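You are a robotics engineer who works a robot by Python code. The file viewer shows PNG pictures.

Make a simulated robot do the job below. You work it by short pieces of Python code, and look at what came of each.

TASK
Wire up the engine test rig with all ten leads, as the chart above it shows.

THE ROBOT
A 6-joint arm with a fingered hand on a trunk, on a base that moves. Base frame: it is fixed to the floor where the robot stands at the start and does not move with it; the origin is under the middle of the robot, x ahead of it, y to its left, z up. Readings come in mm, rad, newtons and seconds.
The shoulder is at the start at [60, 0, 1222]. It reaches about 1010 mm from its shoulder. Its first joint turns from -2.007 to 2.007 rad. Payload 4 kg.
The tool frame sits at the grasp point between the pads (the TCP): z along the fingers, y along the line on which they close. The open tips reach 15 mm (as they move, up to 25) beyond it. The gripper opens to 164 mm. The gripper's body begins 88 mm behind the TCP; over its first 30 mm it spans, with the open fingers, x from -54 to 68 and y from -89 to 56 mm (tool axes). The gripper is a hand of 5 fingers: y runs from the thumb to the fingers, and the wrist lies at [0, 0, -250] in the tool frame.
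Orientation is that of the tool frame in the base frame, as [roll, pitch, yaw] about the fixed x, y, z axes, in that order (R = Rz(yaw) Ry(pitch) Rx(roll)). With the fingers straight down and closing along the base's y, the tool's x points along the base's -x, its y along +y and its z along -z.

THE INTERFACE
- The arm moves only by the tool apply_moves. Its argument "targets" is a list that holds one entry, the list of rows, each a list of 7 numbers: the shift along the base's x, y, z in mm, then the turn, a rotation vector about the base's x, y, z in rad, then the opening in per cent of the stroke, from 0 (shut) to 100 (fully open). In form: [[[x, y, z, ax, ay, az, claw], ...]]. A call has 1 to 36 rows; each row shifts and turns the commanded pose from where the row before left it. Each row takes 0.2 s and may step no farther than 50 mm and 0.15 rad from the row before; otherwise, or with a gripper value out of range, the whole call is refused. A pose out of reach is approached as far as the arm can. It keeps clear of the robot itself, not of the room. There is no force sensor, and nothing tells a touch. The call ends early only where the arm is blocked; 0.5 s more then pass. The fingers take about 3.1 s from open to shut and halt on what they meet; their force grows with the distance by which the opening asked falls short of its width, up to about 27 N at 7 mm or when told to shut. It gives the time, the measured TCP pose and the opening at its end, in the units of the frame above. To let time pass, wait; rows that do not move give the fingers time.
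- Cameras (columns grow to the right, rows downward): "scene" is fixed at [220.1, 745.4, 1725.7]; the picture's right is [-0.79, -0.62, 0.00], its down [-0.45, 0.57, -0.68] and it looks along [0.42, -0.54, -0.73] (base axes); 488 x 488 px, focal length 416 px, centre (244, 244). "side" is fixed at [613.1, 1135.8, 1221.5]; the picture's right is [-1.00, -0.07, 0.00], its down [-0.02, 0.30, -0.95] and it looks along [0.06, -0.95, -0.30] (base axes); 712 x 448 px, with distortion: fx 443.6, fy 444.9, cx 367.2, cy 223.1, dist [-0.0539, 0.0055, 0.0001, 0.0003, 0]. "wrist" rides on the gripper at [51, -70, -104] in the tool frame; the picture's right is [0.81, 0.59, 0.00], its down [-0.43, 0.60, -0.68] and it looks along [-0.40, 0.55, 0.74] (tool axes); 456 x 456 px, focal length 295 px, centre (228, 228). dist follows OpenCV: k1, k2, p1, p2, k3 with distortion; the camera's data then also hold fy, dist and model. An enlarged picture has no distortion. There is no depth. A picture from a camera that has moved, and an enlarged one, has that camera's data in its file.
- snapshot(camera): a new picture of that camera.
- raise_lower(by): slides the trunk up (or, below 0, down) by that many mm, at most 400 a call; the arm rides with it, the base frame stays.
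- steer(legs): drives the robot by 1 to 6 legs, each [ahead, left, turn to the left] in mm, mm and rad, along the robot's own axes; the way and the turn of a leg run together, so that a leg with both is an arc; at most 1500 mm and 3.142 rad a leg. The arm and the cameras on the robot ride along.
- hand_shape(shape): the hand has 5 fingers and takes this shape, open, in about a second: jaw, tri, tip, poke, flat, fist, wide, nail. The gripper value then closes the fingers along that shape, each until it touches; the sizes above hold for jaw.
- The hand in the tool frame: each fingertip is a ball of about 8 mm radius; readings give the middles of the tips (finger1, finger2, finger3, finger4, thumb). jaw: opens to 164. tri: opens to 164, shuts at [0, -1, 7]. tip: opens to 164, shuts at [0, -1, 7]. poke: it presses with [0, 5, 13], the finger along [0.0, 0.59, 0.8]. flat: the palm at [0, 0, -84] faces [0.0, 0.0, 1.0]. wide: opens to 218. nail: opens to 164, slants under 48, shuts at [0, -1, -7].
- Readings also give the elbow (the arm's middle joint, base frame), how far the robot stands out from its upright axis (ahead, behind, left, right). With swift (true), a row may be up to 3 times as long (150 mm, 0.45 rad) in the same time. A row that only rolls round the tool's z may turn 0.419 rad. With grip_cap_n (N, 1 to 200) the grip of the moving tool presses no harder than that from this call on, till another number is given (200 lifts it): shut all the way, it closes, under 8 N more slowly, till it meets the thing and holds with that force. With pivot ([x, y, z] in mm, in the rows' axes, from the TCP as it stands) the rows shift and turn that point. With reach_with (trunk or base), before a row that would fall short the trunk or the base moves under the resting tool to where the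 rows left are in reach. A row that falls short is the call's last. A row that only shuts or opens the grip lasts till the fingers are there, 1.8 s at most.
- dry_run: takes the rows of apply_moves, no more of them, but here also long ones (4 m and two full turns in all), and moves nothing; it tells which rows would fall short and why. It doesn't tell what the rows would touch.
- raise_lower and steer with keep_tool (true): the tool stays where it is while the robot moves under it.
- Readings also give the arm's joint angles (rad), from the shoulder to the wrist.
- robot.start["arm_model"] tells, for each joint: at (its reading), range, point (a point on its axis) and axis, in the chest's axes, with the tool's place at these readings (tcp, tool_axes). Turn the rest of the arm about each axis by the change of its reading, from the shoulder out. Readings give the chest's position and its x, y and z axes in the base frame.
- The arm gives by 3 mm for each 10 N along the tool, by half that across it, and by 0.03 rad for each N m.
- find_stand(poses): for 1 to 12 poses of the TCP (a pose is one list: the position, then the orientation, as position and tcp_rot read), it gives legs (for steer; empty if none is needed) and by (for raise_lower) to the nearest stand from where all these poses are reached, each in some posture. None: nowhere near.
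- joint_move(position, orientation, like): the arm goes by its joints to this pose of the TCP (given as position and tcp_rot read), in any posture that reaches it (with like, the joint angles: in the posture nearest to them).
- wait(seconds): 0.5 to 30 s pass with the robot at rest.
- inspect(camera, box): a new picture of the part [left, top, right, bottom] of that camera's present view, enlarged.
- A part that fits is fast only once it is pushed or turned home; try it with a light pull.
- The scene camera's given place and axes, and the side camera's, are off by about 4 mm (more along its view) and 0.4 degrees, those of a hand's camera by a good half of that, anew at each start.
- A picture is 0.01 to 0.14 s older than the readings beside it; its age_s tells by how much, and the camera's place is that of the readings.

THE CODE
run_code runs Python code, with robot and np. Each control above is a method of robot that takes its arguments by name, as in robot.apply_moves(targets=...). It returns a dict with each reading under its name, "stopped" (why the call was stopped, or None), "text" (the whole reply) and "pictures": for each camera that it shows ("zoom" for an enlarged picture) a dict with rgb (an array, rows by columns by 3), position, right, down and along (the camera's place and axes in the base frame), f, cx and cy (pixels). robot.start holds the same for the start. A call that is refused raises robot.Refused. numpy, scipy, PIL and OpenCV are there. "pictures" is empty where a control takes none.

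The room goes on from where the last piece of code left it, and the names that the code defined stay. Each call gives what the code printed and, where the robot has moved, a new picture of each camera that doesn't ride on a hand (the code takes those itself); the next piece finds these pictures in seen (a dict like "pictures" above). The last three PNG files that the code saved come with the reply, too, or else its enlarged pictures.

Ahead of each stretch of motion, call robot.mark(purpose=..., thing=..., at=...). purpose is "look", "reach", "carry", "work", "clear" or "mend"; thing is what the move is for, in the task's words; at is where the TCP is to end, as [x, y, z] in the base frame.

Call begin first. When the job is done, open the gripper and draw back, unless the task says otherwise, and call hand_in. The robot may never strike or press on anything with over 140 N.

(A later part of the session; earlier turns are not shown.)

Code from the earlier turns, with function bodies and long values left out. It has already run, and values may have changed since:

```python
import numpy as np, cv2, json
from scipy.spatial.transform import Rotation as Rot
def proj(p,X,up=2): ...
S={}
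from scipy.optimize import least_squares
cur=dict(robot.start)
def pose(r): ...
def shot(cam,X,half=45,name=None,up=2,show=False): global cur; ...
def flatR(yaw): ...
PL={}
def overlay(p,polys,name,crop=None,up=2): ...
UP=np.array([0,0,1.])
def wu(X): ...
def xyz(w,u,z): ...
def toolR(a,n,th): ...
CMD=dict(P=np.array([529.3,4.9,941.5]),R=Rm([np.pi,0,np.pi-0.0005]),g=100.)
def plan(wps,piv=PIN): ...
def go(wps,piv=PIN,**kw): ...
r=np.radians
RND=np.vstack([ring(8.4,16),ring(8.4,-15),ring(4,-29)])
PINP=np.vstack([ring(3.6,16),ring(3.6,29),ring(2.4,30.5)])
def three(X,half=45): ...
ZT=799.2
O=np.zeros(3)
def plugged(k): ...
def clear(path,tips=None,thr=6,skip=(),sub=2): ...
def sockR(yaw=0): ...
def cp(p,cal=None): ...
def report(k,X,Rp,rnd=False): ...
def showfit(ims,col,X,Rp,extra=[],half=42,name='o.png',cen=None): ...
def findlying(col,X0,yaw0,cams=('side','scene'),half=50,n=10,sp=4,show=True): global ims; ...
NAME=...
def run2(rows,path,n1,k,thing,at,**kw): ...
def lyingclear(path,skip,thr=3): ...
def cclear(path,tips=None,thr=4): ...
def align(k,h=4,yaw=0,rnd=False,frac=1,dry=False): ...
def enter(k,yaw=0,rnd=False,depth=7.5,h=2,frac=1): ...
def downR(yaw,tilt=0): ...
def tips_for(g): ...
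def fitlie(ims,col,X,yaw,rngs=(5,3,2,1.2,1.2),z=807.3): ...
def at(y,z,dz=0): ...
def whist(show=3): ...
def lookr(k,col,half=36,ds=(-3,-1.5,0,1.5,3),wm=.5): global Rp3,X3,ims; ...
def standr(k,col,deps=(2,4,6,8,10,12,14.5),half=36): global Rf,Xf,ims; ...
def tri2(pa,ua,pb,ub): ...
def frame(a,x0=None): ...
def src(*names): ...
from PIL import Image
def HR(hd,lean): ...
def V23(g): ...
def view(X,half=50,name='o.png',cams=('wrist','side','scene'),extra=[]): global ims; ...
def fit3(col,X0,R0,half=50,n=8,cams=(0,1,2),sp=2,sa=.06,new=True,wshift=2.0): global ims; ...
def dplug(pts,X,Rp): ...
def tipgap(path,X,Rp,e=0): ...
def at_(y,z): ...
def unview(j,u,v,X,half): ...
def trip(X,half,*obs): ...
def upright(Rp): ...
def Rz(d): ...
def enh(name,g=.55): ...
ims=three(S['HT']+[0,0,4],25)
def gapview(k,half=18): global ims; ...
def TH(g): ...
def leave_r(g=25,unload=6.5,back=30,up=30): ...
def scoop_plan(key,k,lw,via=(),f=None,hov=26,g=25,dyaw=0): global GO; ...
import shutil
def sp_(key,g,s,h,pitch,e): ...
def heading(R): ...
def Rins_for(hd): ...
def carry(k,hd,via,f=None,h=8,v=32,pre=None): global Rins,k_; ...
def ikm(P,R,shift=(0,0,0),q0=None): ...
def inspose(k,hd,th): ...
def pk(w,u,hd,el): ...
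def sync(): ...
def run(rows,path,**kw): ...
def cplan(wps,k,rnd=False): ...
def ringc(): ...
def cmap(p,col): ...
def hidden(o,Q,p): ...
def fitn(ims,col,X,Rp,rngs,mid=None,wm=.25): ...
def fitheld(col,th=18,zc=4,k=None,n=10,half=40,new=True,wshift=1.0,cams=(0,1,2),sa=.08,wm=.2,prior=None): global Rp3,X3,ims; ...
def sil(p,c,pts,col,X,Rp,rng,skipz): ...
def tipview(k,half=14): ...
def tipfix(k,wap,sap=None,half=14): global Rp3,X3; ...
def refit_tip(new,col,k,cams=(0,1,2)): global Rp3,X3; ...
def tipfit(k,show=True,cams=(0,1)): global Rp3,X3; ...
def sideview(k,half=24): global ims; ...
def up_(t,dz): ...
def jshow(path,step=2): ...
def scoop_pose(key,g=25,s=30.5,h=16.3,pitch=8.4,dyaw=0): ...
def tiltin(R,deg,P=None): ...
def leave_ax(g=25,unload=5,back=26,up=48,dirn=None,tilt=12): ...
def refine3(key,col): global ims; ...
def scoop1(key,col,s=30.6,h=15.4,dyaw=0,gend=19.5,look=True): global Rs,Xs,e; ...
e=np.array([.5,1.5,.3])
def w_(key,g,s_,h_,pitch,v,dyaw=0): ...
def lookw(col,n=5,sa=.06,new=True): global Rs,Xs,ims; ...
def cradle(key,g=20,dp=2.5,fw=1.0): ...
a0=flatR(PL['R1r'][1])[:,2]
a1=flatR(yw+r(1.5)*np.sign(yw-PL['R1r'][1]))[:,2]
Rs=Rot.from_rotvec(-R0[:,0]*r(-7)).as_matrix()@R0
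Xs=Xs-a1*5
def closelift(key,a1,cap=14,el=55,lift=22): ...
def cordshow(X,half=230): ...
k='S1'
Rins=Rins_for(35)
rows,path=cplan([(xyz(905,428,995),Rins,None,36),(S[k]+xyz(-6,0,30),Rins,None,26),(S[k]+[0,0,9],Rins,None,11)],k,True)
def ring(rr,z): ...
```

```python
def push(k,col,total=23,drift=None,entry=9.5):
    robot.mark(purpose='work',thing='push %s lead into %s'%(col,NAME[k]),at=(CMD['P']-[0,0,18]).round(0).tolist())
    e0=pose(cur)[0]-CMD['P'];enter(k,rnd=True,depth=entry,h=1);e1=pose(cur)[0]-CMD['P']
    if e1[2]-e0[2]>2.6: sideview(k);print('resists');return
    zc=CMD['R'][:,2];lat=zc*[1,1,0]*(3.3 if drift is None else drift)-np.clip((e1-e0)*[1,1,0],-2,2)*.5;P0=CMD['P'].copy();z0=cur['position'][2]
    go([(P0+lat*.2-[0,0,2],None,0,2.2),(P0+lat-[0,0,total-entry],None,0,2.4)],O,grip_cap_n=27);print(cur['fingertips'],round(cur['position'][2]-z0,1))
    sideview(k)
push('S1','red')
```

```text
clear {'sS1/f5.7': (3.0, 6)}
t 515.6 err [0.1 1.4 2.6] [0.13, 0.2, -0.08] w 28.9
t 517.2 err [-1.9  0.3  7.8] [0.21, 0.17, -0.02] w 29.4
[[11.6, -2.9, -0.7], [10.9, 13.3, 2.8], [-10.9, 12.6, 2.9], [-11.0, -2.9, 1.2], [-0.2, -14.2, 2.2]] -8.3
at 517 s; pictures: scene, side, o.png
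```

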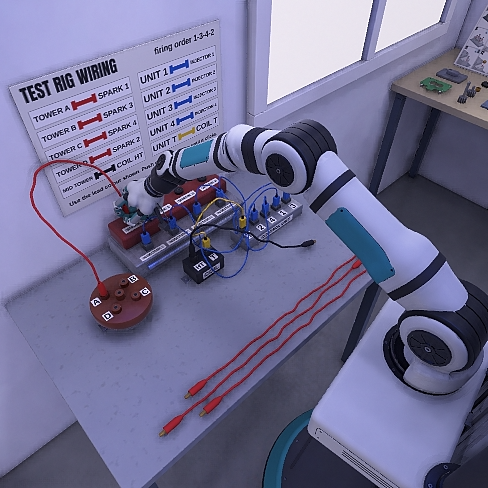

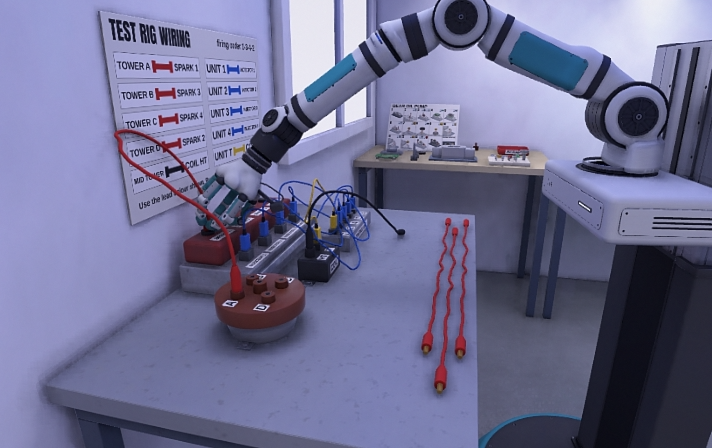

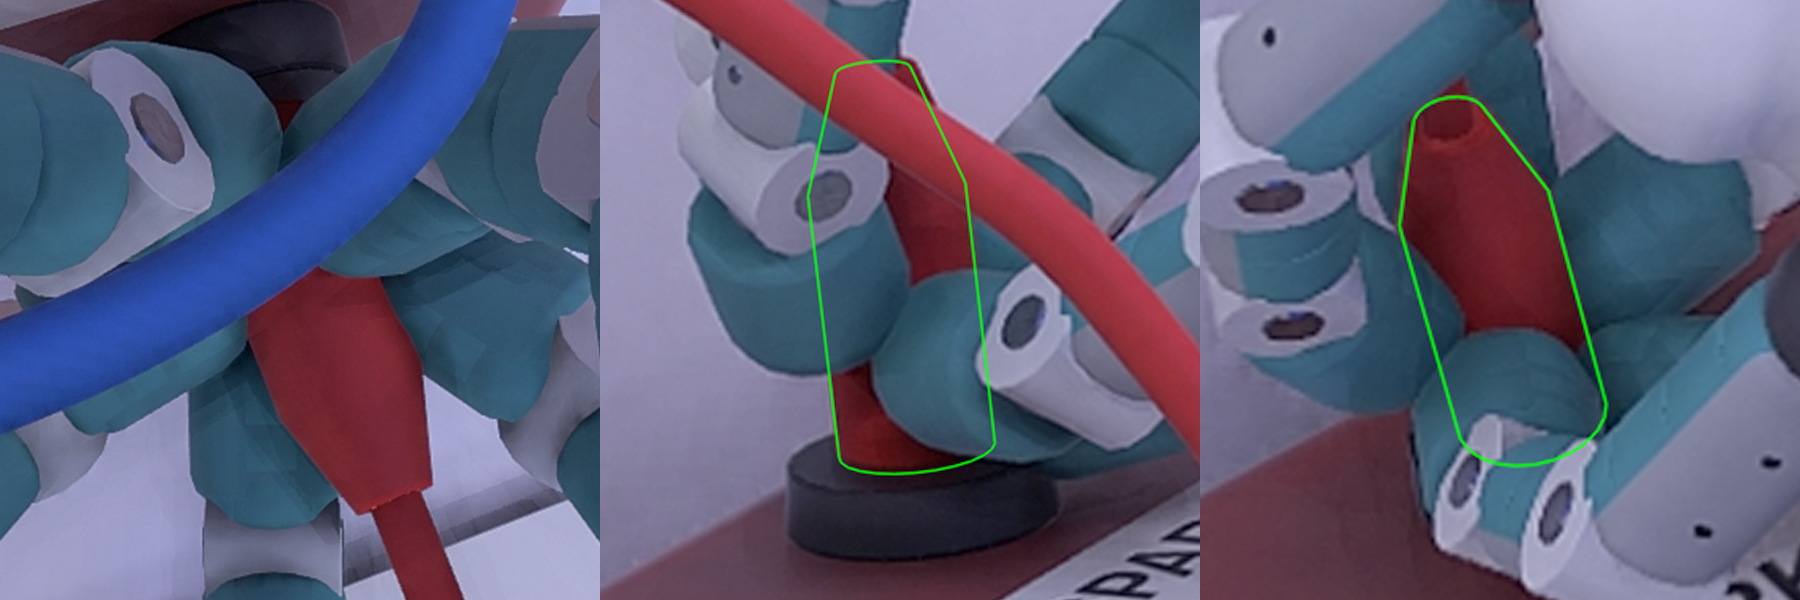

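```python
plugged('S1')
X,yw=findlying('red',*PL['R2l'],n=3,sp=1);PL['R2l']=fitlie(ims,'red',X,yw);print(wu(PL['R2l'][0]),np.degrees(PL['R2l'][1])+9)
def scoop_pose(key,g=25,s=28,h=14.2,pitch=5.5,dyaw=0):
    X,yaw=PL[key];Rg=flatR(yaw+r(dyaw));Rt=toolR(Rg[:,2],Rg[:,1],r(90-pitch));Q=X+flatR(yaw)[:,2]*s;Q[2]=ZT+h;return Q-Rt@TH(g),Rt
def leave_sp(g=25,unload=7,up=62,back=16):
    hv=CMD['R'][:,1]*[1,1,0];hv/=np.linalg.norm(hv);P0=CMD['P'].copy()+[0,0,unload]-hv*1.5
    return [(P0,None,17,8),(P0+[0,0,6],None,g-3,7),(P0+[0,0,16]-2*hv,None,g,11),(P0+[0,0,up]-back*hv,None,g,24)]
path=scoop_plan('R2l','S1',leave_sp(),via=[xyz(850,440,1040),xyz(680,480,1010),xyz(520,560,920)],f=[.08,.45,.9]);jshow(path)
```

```text
inliers 193 fit n [85, 135] mad 0.15 X(wu) [471.5 575.9 806.9] axis [0.01, 1.0, -0.028]
[471.4 575.9 807.3] 89.8413595053109
28 {} {} | pick {} {'R4l': (2.4, 'f4.6', 0)} every row is in reach
max step 18.0 at 10 J5 [24.0, 25.0, 26.0, 24.0, 20.0, 16.0, 17.0, 20.0, 25.0, 28.0, 30.0, 31.0, 28.0, 23.0] J4 [48.0, 46.0, 44.0, 42.0, 37.0, 19.0, -1.0, -12.0, -16.0, -15.0, -11.0, -4.0, 5.0, 11.0] J6 end 117.0 J3 max 125.0
at 517 s; pictures: scene, side, o.png
```

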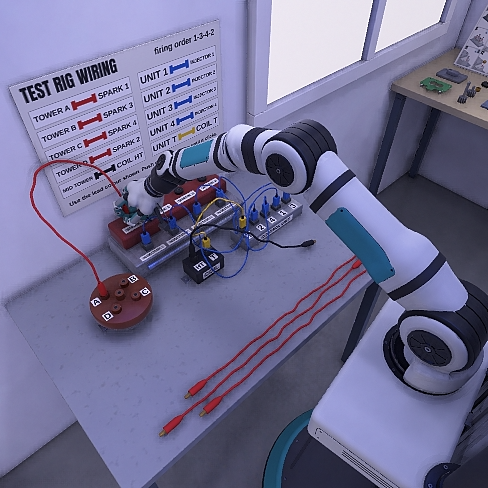

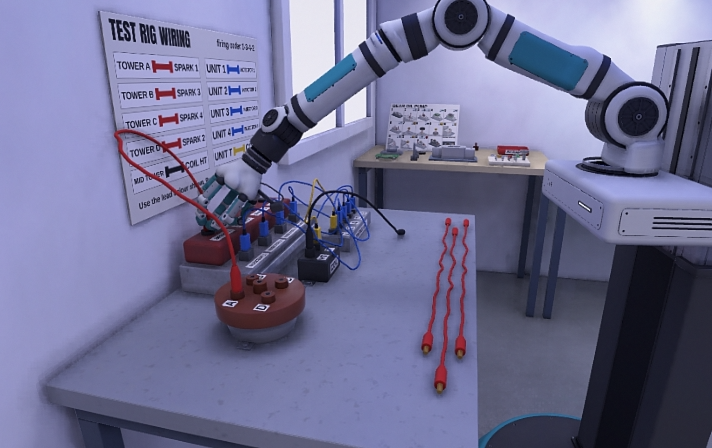

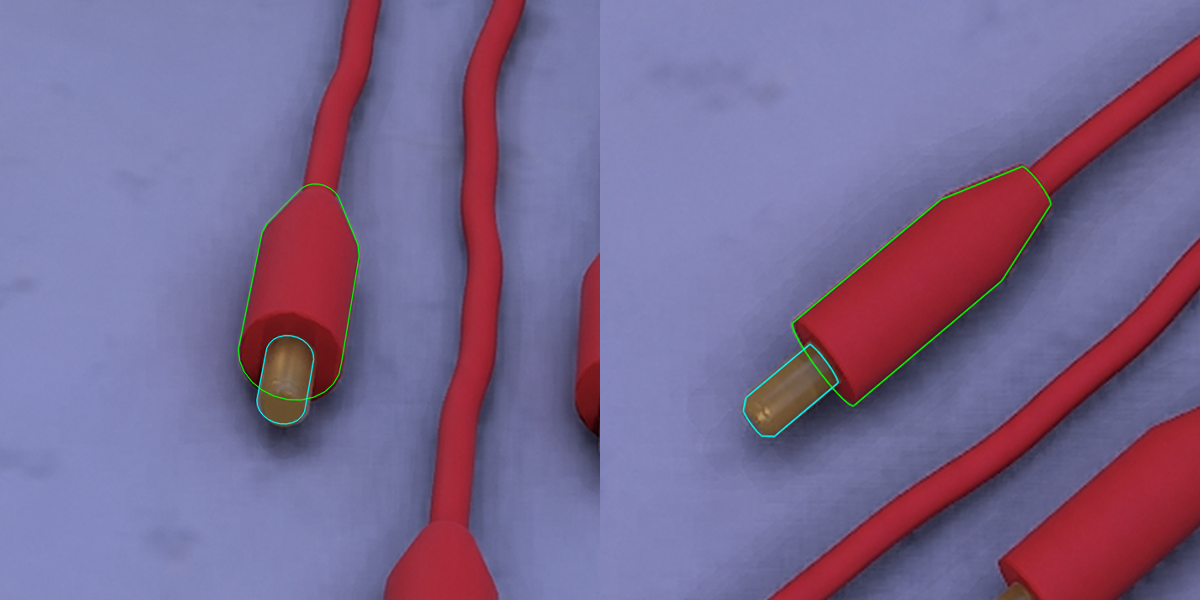

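```python
ROLL={'R2l':3}
def rollR(key,a): 
    Rr=Rot.from_rotvec(a*r(ROLL.get(key,0))).as_matrix();return Rr
def scoop_pose(key,g=25,s=28,h=14.2,pitch=5.5,dyaw=0):
    X,yaw=PL[key];Rg=flatR(yaw+r(dyaw));Rt=rollR(key,Rg[:,2])@toolR(Rg[:,2],Rg[:,1],r(90-pitch));Q=X+flatR(yaw)[:,2]*s;Q[2]=ZT+h;return Q-Rt@TH(g),Rt
p_,R_=scoop_pose('R2l');print([(wu(p_+R_@t)-[0,0,ZT]).round(1).tolist() for t in tips_for(25)])
if (R_@tips_for(25)[3])[2]<(R_@tips_for(25)[0])[2]: ROLL['R2l']=-3
p_,R_=scoop_pose('R2l');print(ROLL,[(wu(p_+R_@t)-[0,0,ZT]).round(1).tolist() for t in tips_for(25)])
path=scoop_plan('R2l','S1',leave_sp(),via=[xyz(850,440,1040),xyz(680,480,1010),xyz(520,560,920)],f=[.08,.45,.9])
run2(*GO)
def depthr(k,col,name='d.png'):
    im=[shot(c,S[k]+[0,0,22],45) for c in('side','scene')];best=None
    for p in im: p['zmin']=S[k][2]-1
    for d in(14.5,11):
        X,Rp,sc=fitn(im,col,S[k]+[0,0,30.5-d],sockR(),(2,1.5,1,1))
        if best is None or sum(sc)>best[0]: best=(sum(sc),X,Rp,sc)
    print(k,best[3],end=' ');report(k,best[1],best[2],True);pol=[(RND@sockR().T+S[k]+[0,0,16],(0,255,0))]
    if name: Image.fromarray(np.hstack([overlay(p,pol,None,(S[k]+[0,0,20],32)) for p in im])).save(name)
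    return [overlay(p,pol,None,(S[k]+[0,0,20],32)) for p in im]
depthr('S1','red');refine3('R2l','red')
```

```text
[[498.4, 584.3, 10.9], [487.8, 552.6, 8.4], [454.4, 552.7, 10.1], [444.3, 584.4, 13.7], [471.5, 603.9, 14.2]]
{'R2l': 3} [[498.4, 584.3, 10.9], [487.8, 552.6, 8.4], [454.4, 552.7, 10.1], [444.3, 584.4, 13.7], [471.5, 603.9, 14.2]]
28 {} {} | pick {} {} every row is in reach
t 518.9 err [-0.2 -0.4  0.4] [0.06, 0.23, -0.13] w 40.9
t 523.9 err [-0.1  2.1 -0.1] [-0.14, 0.0, -0.12] w 39.9
S1 [98, 0, 116, 0] tip-socket (w,u,z) [ -0.5   0.4 -14. ] lean w,u deg [-1.6  0.7] 
81 moved [-0.6  1.5  0. ] -0.2
at 524 s; pictures: scene, side, d.png, o.png
```

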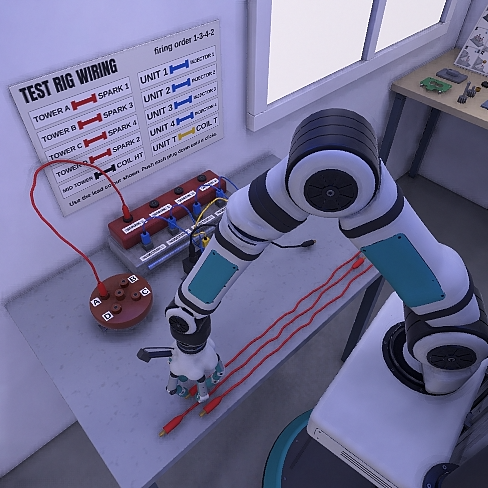

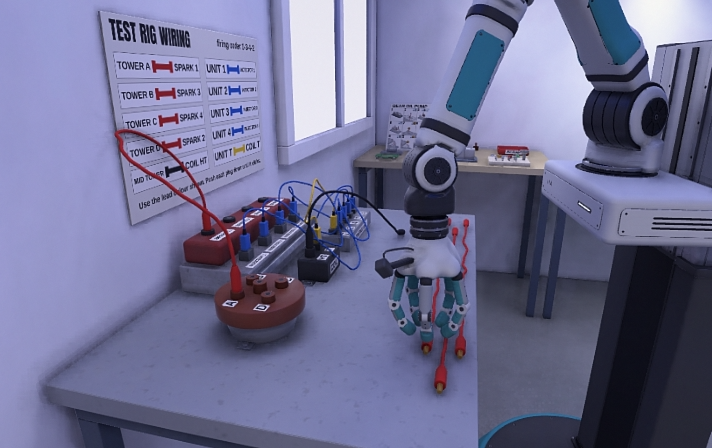

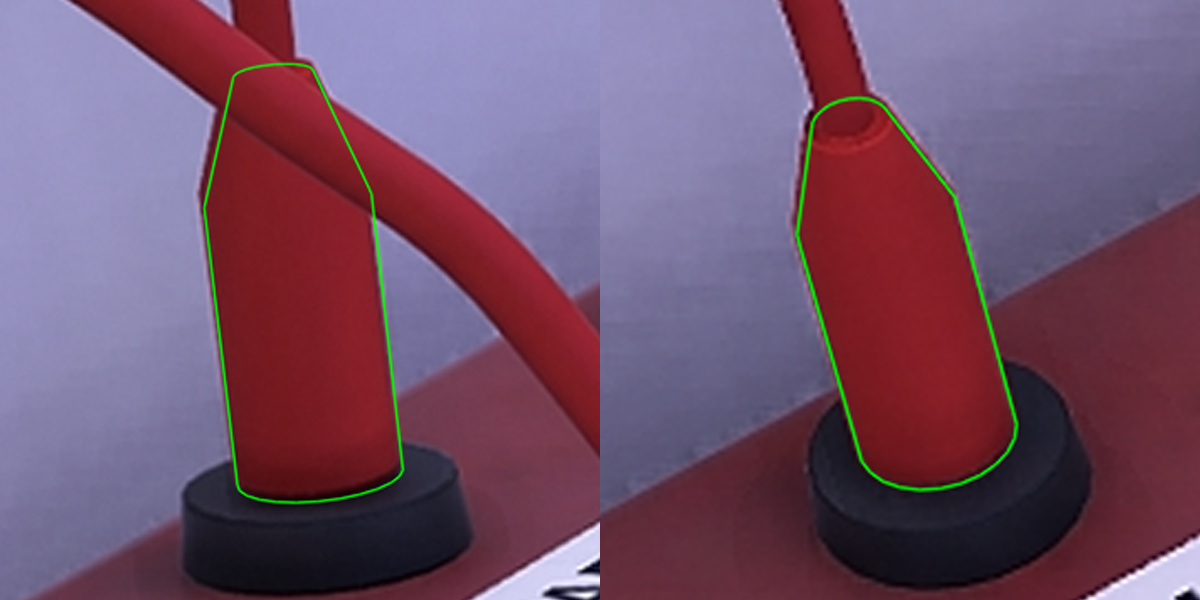

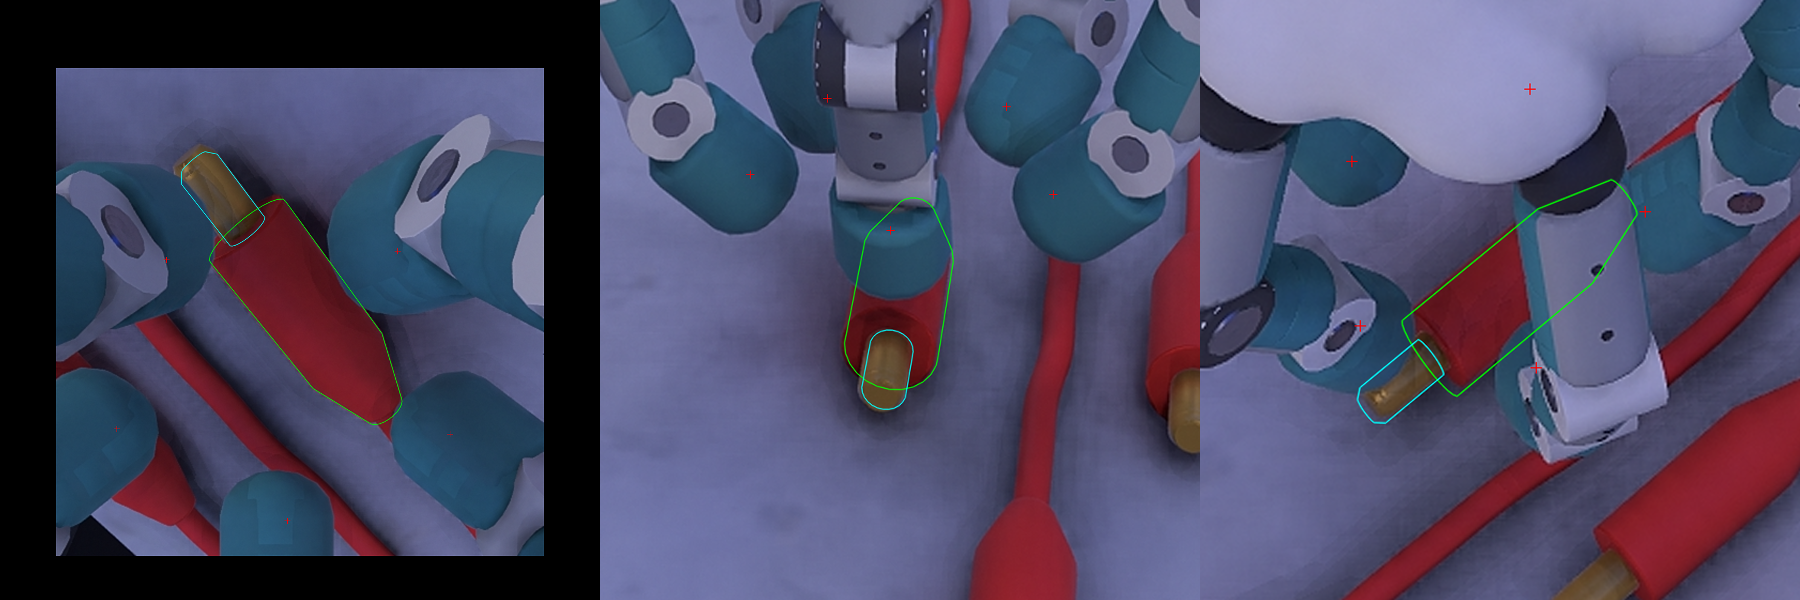

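```python
def refine4(key,col,new=True):
    global ims
    X,yaw=PL[key]
    if new: ims=three(X,50)
    p=ims[0];p.pop('shift',None);c=cp(p);best=None;a=flatR(yaw)[:,2]
    for s0 in(0,3,-3,6,-6):
        X1=X+s0*a;X1[2]=807.3;y1=yaw
        for rng in(4,3,2,1.2,1):
            E=[t for t in(sil(p,c,RND,col,X1,flatR(y1),rng,-29),sil(p,c,PINP,'brass',X1,flatR(y1),rng,16)) if t is not None]
            if not E: break
            x=least_squares(lambda x:np.concatenate([((proj(c,t[0]@flatR(y1+x[2]).T+X1+[x[0],x[1],0],1)-t[2])*t[1]).sum(1)/t[3] for t in E]+[x*[.03,.03,1]]),np.zeros(3),loss='cauchy',f_scale=max(.3,rng/4)).x;X1=X1+[x[0],x[1],0];y1+=x[2]
        n=sum(len(t[0]) for t in(sil(p,c,RND,col,X1,flatR(y1),.4,-29),sil(p,c,PINP,'brass',X1,flatR(y1),.4,16)) if t is not None)
        if best is None or n>best[0]: best=(n,X1,y1)
    PL[key]=best[1:];print(best[0],'moved',wu(PL[key][0])-wu(X),round(np.degrees(PL[key][1]-yaw),1))
    P,R=pose(cur);showfit(ims,col,PL[key][0],flatR(PL[key][1]),[(P+R@t,(255,0,0)) for t in np.array(cur['fingertips'])],half=50)
def seesaw(key,col,s=28.3,h=14.3,dyaw=0):
    global e,Xs,Rs
    e=pose(cur)[0]-CMD['P'];e=e*[.8,.8,.5]
    go([w_(key,25,s-1.5,h+8,5.5,10,dyaw),w_(key,25,s,h,5.5,2.1,dyaw)],O,grip_cap_n=8)
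    X0=PL[key][0];R0=flatR(PL[key][1]);Rs=Rot.from_rotvec(-R0[:,0]*r(14)).as_matrix()@R0;Xs=X0+[0,0,3.5]+R0[:,2]*1;lookw(col)
refine4('R2l','red');shutil.copy('o.png','d.png');seesaw('R2l','red')
```

```text
101 moved [-0.   0.8  0. ] -0.1
t 525.6 err [-0.6  1.4  1.5] [-0.12, 0.12, -0.17] w 40.3
[32, 3, 47, 4] hand offset [-1.8  2.6  0. ] tilt 18.3 h 10.9 theta 66.3 skew 0.9 tips in plug [[27.0, -4.9, 6.9], [17.3, 7.6, -23.7], [-16.0, 7.0, -24.6], [-26.9, -5.2, 5.8], [-0.3, -12.2, 22.9]] tips h [12.1, 10.3, 12.8, 15.4, 15.3]
at 526 s; pictures: scene, side, d.png, o.png
```

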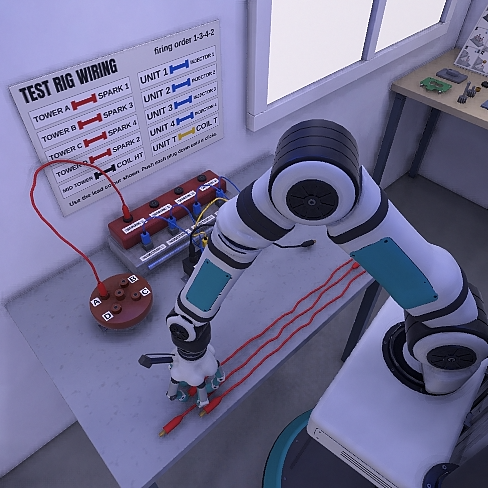

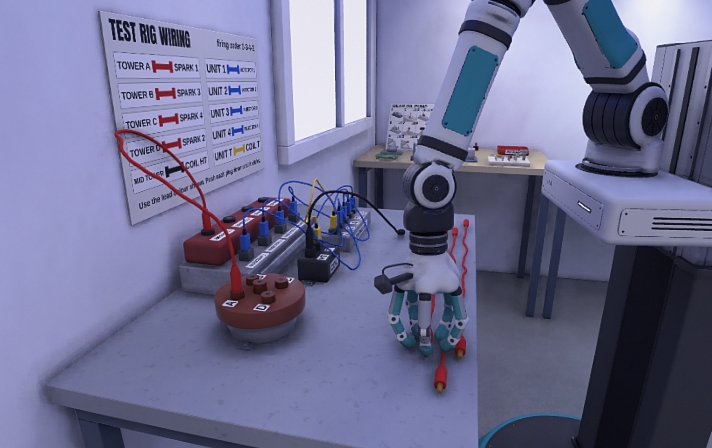

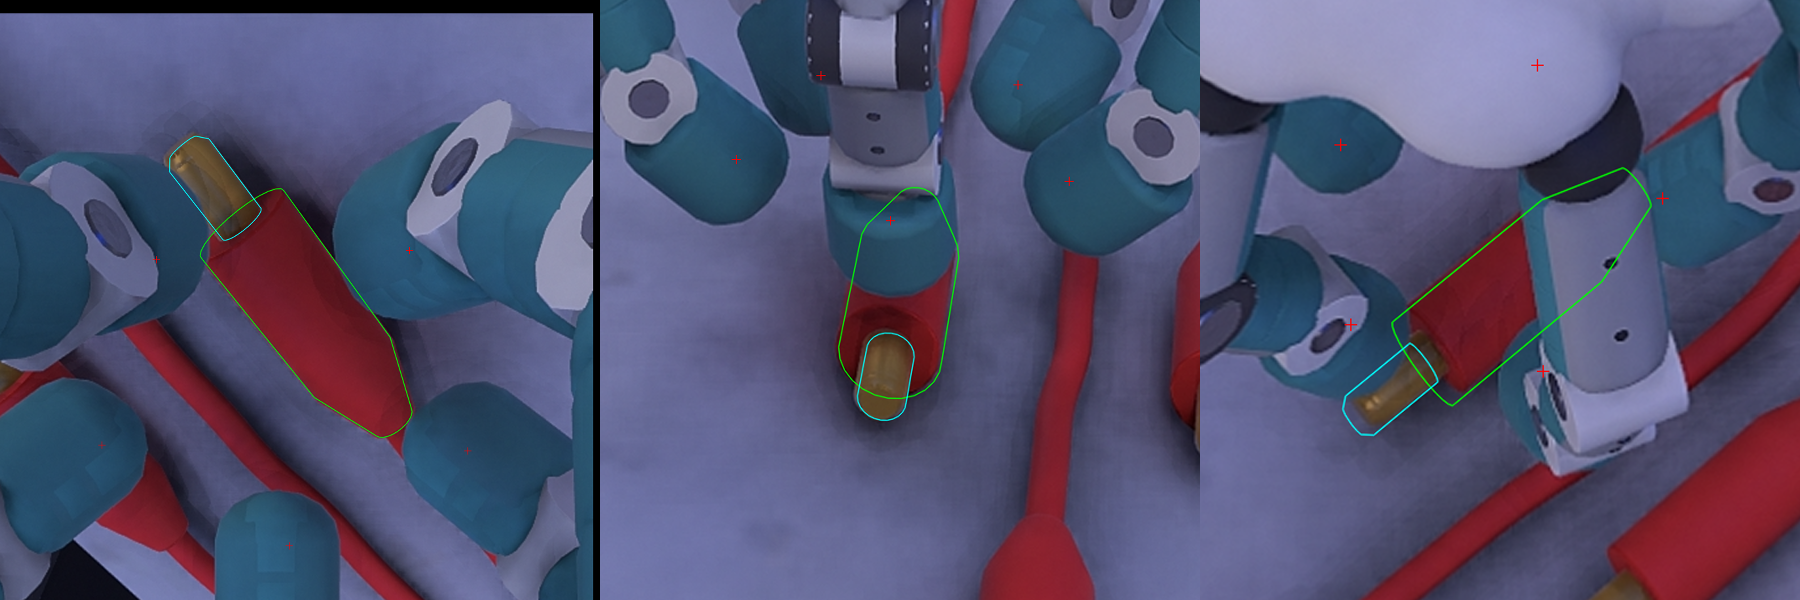

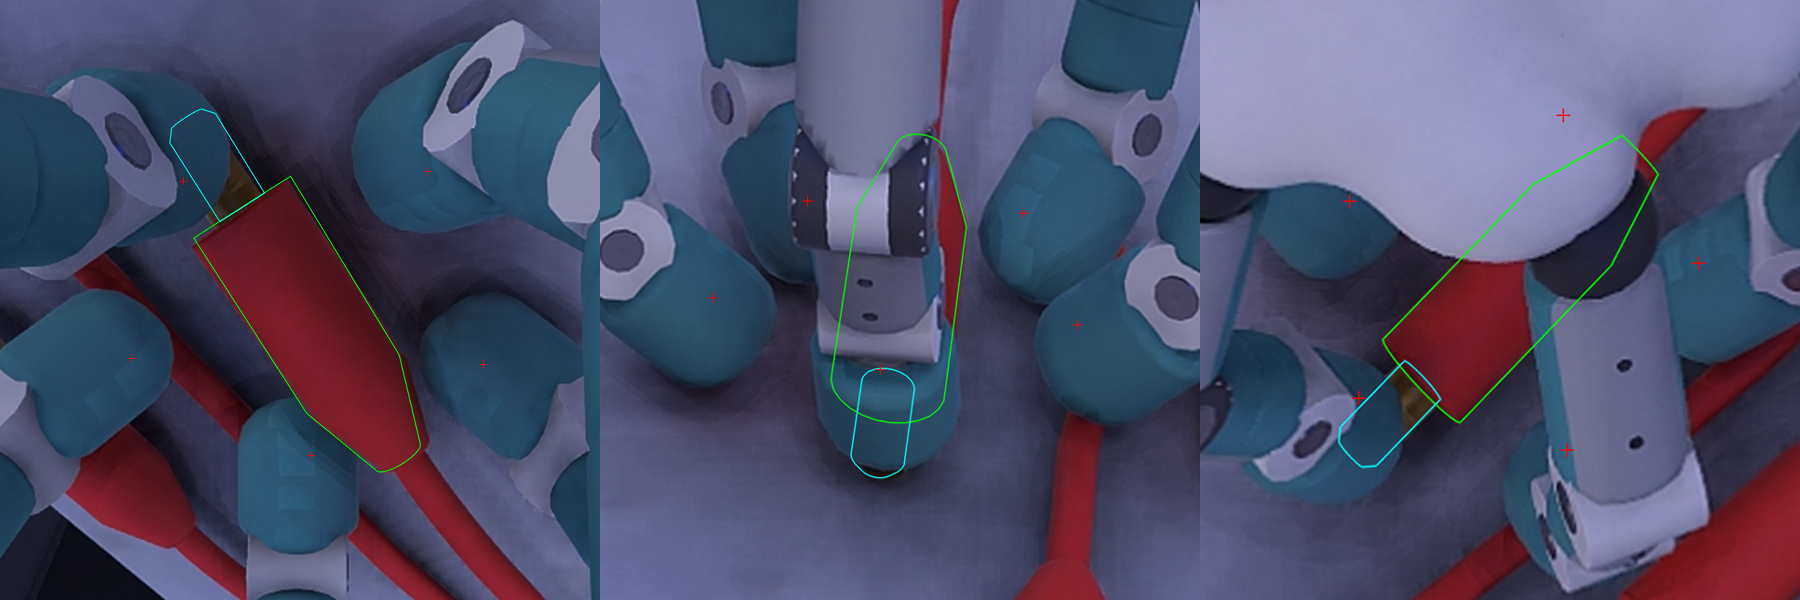

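```python
key='R2l';go(cradle(key,fw=2.3),O,grip_cap_n=8);print(cur['fingertips'])
def tiltback1(key,col,el=62,dyaw=0):
    global Xs,Rs,a0
    a0=flatR(PL[key][1]+r(dyaw))[:,2];Q=CMD['P']+CMD['R']@V23(20);Rr=rollR(key,a0)
    go([(Q+[0,0,2.5]+a0*1.5,Rr@toolR(a0,-UP,r(74)),20,1.5),(Q+[0,0,2.5]-a0*1.5,Rr@toolR(a0,-UP,r(el)),20,2)],V23(20),grip_cap_n=1);print(cur['fingertips'])
    R0=flatR(PL[key][1]+r(dyaw));Rs=R0;Xs=CMD['P']+CMD['R']@V23(20)+a0*12+[0,0,6.5];lookw(col,n=8,sa=.12)
print(cur['gripper_width'])
if cur['gripper_width']<33.3: tiltback1(key,'red')
else: lookw('red')
```

```text
t 527.7 err [0.2 1.3 0.8] [-0.31, -0.09, 0.06] w 33.2
[[15.0, -4.5, 2.7], [10.5, 14.2, 3.6], [-11.2, 15.0, 4.6], [-16.4, -4.2, 3.1], [-0.3, -21.7, 4.0]]
33.2
t 529.0 err [-1.2  1.8  1.5] [-0.25, 0.25, -0.05] w 33.6
[[21.1, -7.4, 4.7], [13.2, 17.6, 6.3], [-13.2, 19.3, 6.4], [-21.6, -7.6, 6.4], [-0.3, -24.8, 6.2]]
[32, 20, 81, 0] hand offset [-0.5  2.7  0. ] tilt 2.5 h 20.1 theta 59.8 skew -0.3 tips in plug [[21.2, -7.3, 7.5], [13.2, 6.7, -13.2], [-13.2, 7.6, -14.5], [-21.5, -5.9, 8.8], [-0.1, -14.7, 23.4]] tips h [25.8, 13.2, 13.8, 26.8, 33.7]
at 529 s; pictures: scene, side, o.png
```

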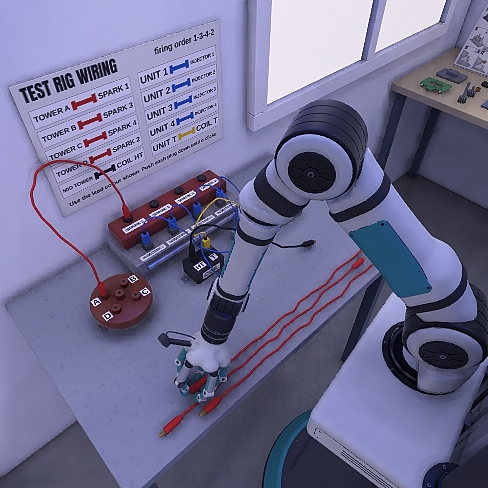

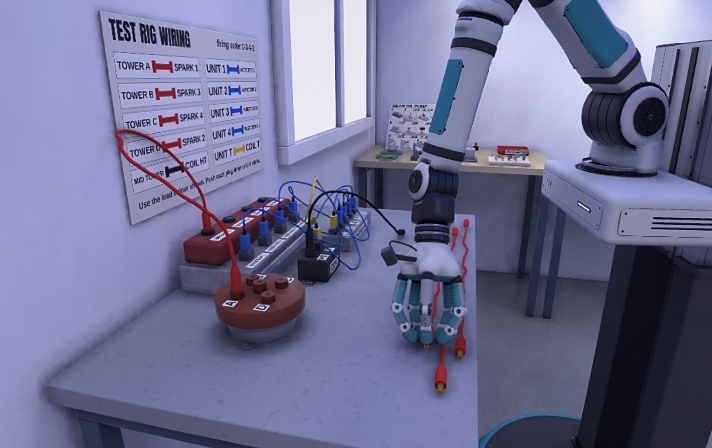

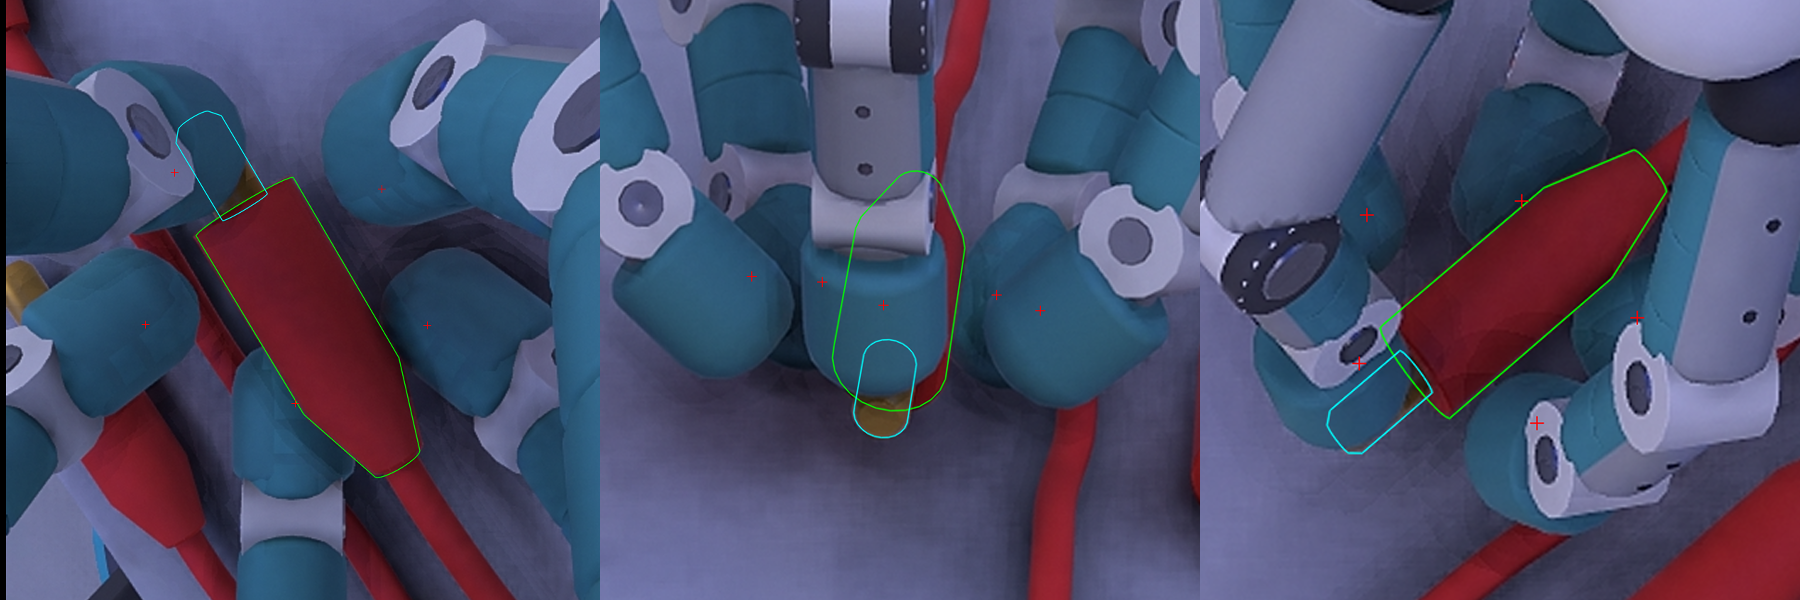

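```python
def tiltback2(key,col,el=41,dz=0,follow=True):
    global Xs,Rs,a1
    yw=np.arctan2(Rs[1,2],Rs[0,2]) if follow else np.arctan2(a0[1],a0[0]);a1=flatR(yw)[:,2];Q=CMD['P']+CMD['R']@V23(20)
    rows,path=plan([(Q+[0,0,dz]-a1*5,rollR(key,a1)@toolR(a1,-UP,r(el)),20,1.3)],V23(20));print(clear(path,None,3,skip=('table',)),cclear(path),lyingclear(path,[key]))
    d=robot.dry_run(targets=[rows])['text']
    if not d.startswith('every'): raise RuntimeError(d)
    run(rows,path);R0=flatR(yw);Rs=Rot.from_rotvec(-R0[:,0]*r(-6)).as_matrix()@R0;Xs=Xs-a1*5;lookw(col,n=6,sa=.08)
tiltback2(key,'red',dz=-.5)
```

```text
{} {} {}
t 530.2 err [1.2 1.7 1.1] [0.03, 0.03, -0.07] w 31.7
[42, 20, 78, 45] hand offset [-1.3  3.6  0. ] tilt -2.0 h 21.6 theta 43.1 skew 2.0 tips in plug [[24.3, -10.1, 1.2], [17.4, 9.6, -17.8], [-11.8, 7.6, -17.5], [-21.6, -9.9, 0.2], [1.2, -22.3, 12.0]] tips h [30.4, 10.4, 14.1, 32.7, 44.2]
at 530 s; pictures: scene, side, o.png
```

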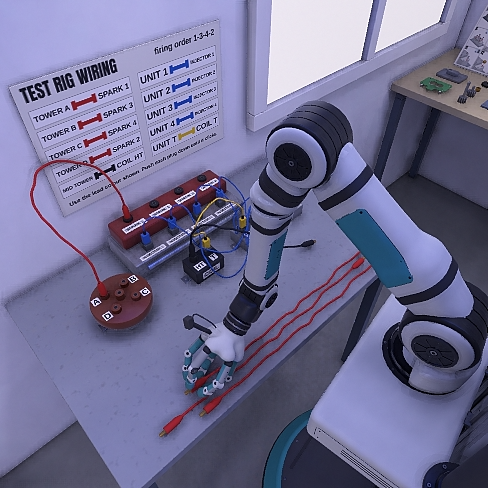

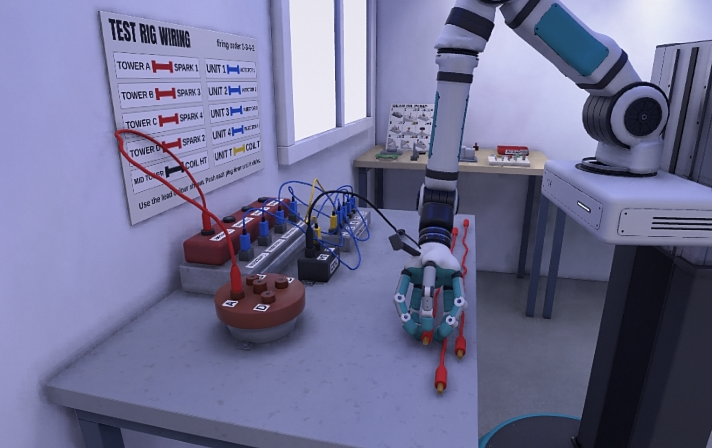

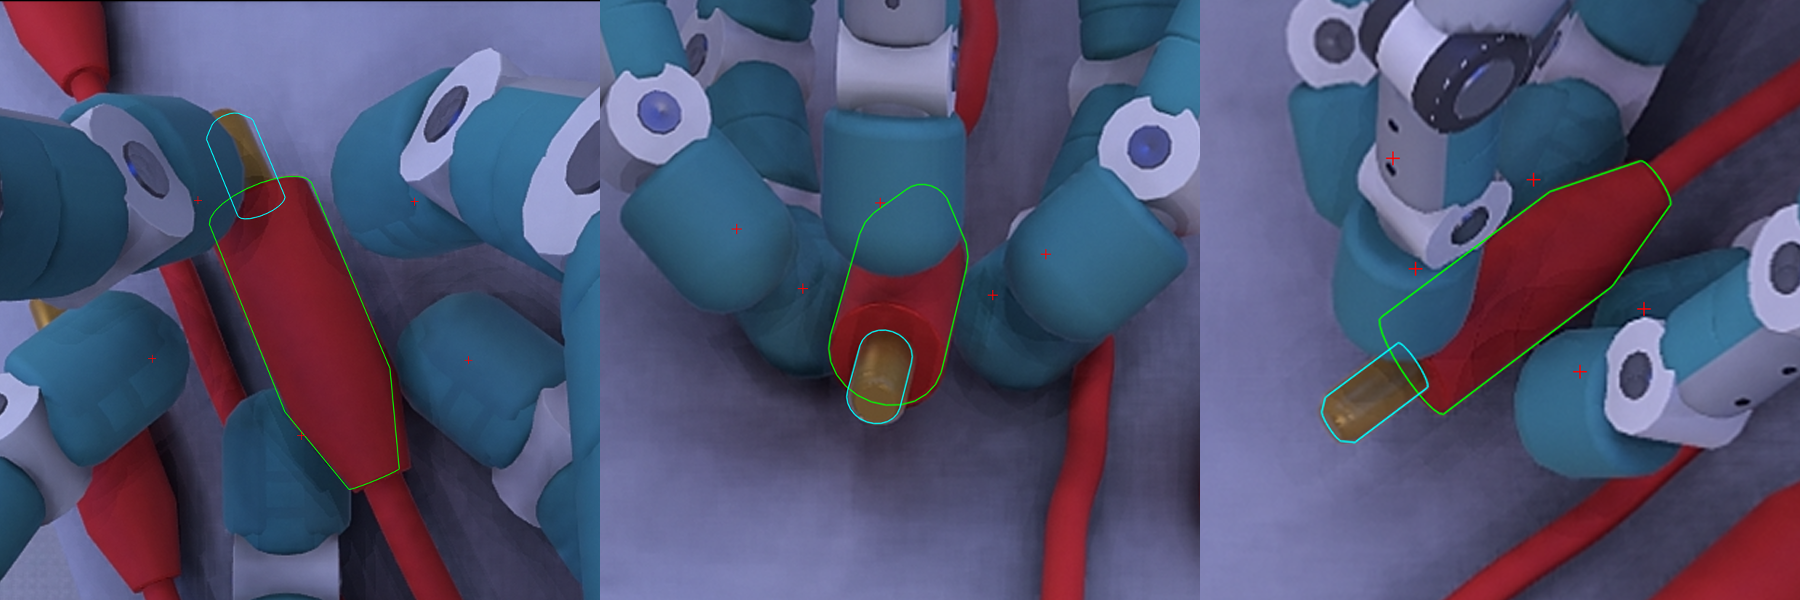

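```python
closelift(key,a1);fitheld('red',33,9,n=10,wshift=0,sa=.13)
```

```text
t 531.6 err [0.2 1.8 0. ] [0.03, 0.03, -0.07] w 26.9
[[12.2, -5.2, 2.8], [10.0, 12.1, 2.3], [-10.3, 11.0, 3.2], [-13.6, -3.8, 3.0], [0.2, -15.7, 3.4]]
t 533.2 err [-1.3  1.8  1. ] [-0.01, 0.06, -0.12] w 26.9
[[12.2, -5.2, 2.8], [10.0, 12.1, 2.3], [-10.3, 11.0, 3.2], [-13.6, -3.8, 3.0], [0.2, -15.7, 3.4]]
[53, 10, 45, 40, 27, 32] [470.4 599.2 835.9] [-0.8 51.4] | [33, 0, 34, 33, 37, 48] [470.8 597.6 835.8] [ 0.2 51.3] | [33, 0, 35, 33, 34, 49] [470.8 597.6 835.7] [ 0.1 51.1] | 
theta 28.8 skew -1.0 tips in plug [[11.4, -5.2, -5.8], [9.1, 9.7, -14.5], [-11.2, 9.2, -12.8], [-14.4, -3.9, -5.8], [-0.5, -14.2, -0.0]]
at 533 s; pictures: scene, side, o.png
```

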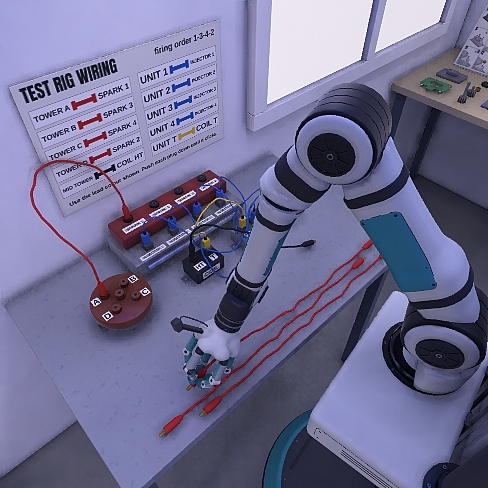

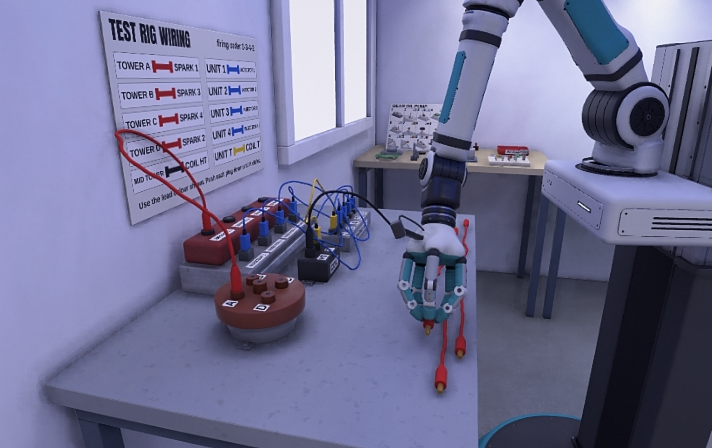

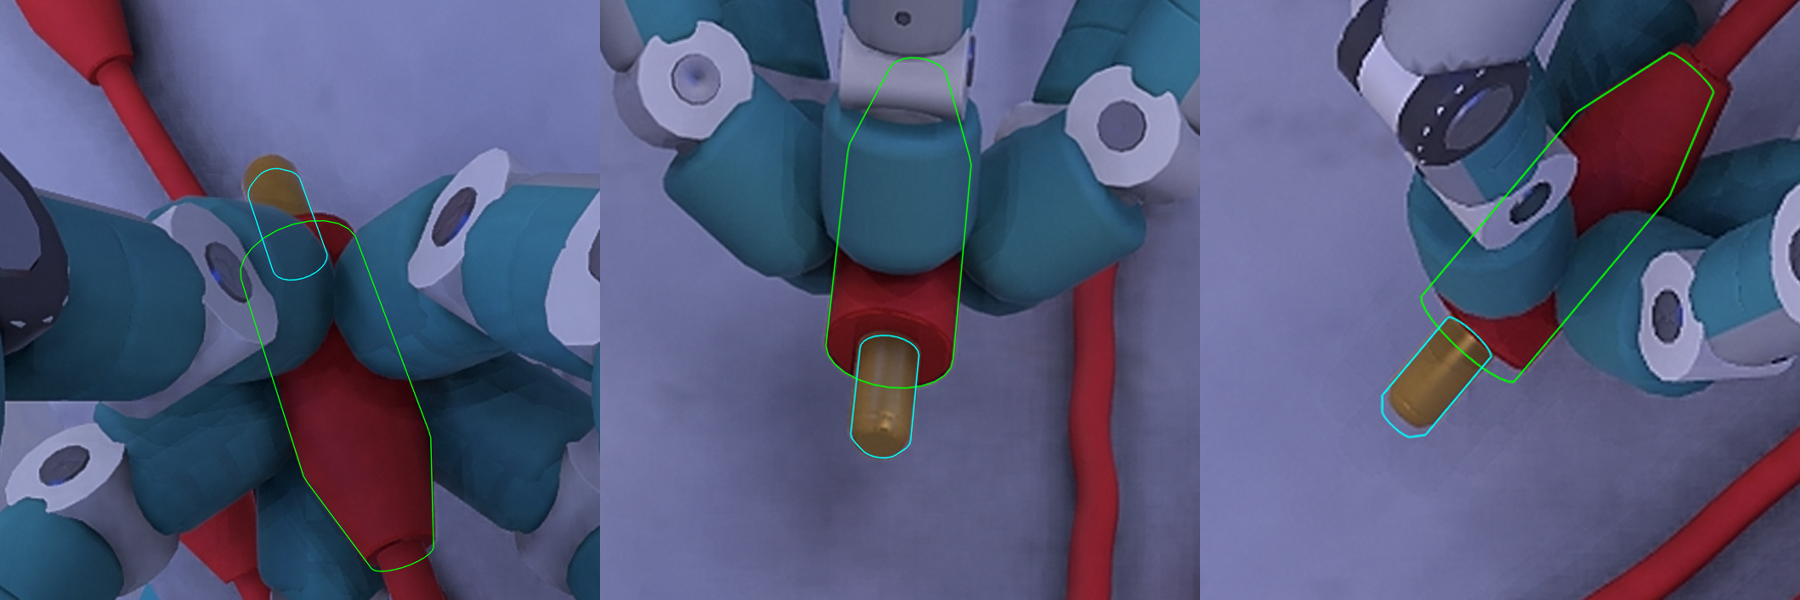

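```python
cordshow(xyz(850,560,980),200)
tp=np.array(cur['fingertips'])
for th_ in(28,15):
    for hd in(-60,-20,0,10,20,30,45):
        R_=HR(hd,th_);P_=S['B']+[0,0,23]-R_@tp.mean(0)
        pth=[(P_+[0,0,dz],R_,0) for dz in(0,20)];print(th_,hd,clear(pth,tp,8,skip=('sB',)),cclear(pth,tp,4))
```

```text
28 -60 {'sM/f5.6': (2.8, 0)} {}
28 -20 {'sM/f5.5': (3.8, 0), 'pA/f1.4': (-3.1, 0)} {}
28 0 {} {}
28 10 {} {}
28 20 {} {}
28 30 {} {}
28 45 {} {}
15 -60 {} {}
15 -20 {'pA/f1.4': (-4.0, 0)} {}
15 0 {} {}
15 10 {} {}
15 20 {} {}
15 30 {} {}
15 45 {'pA/f2.4': (7.4, 0)} {}
at 533 s; pictures: cside.png, cscene.png
```

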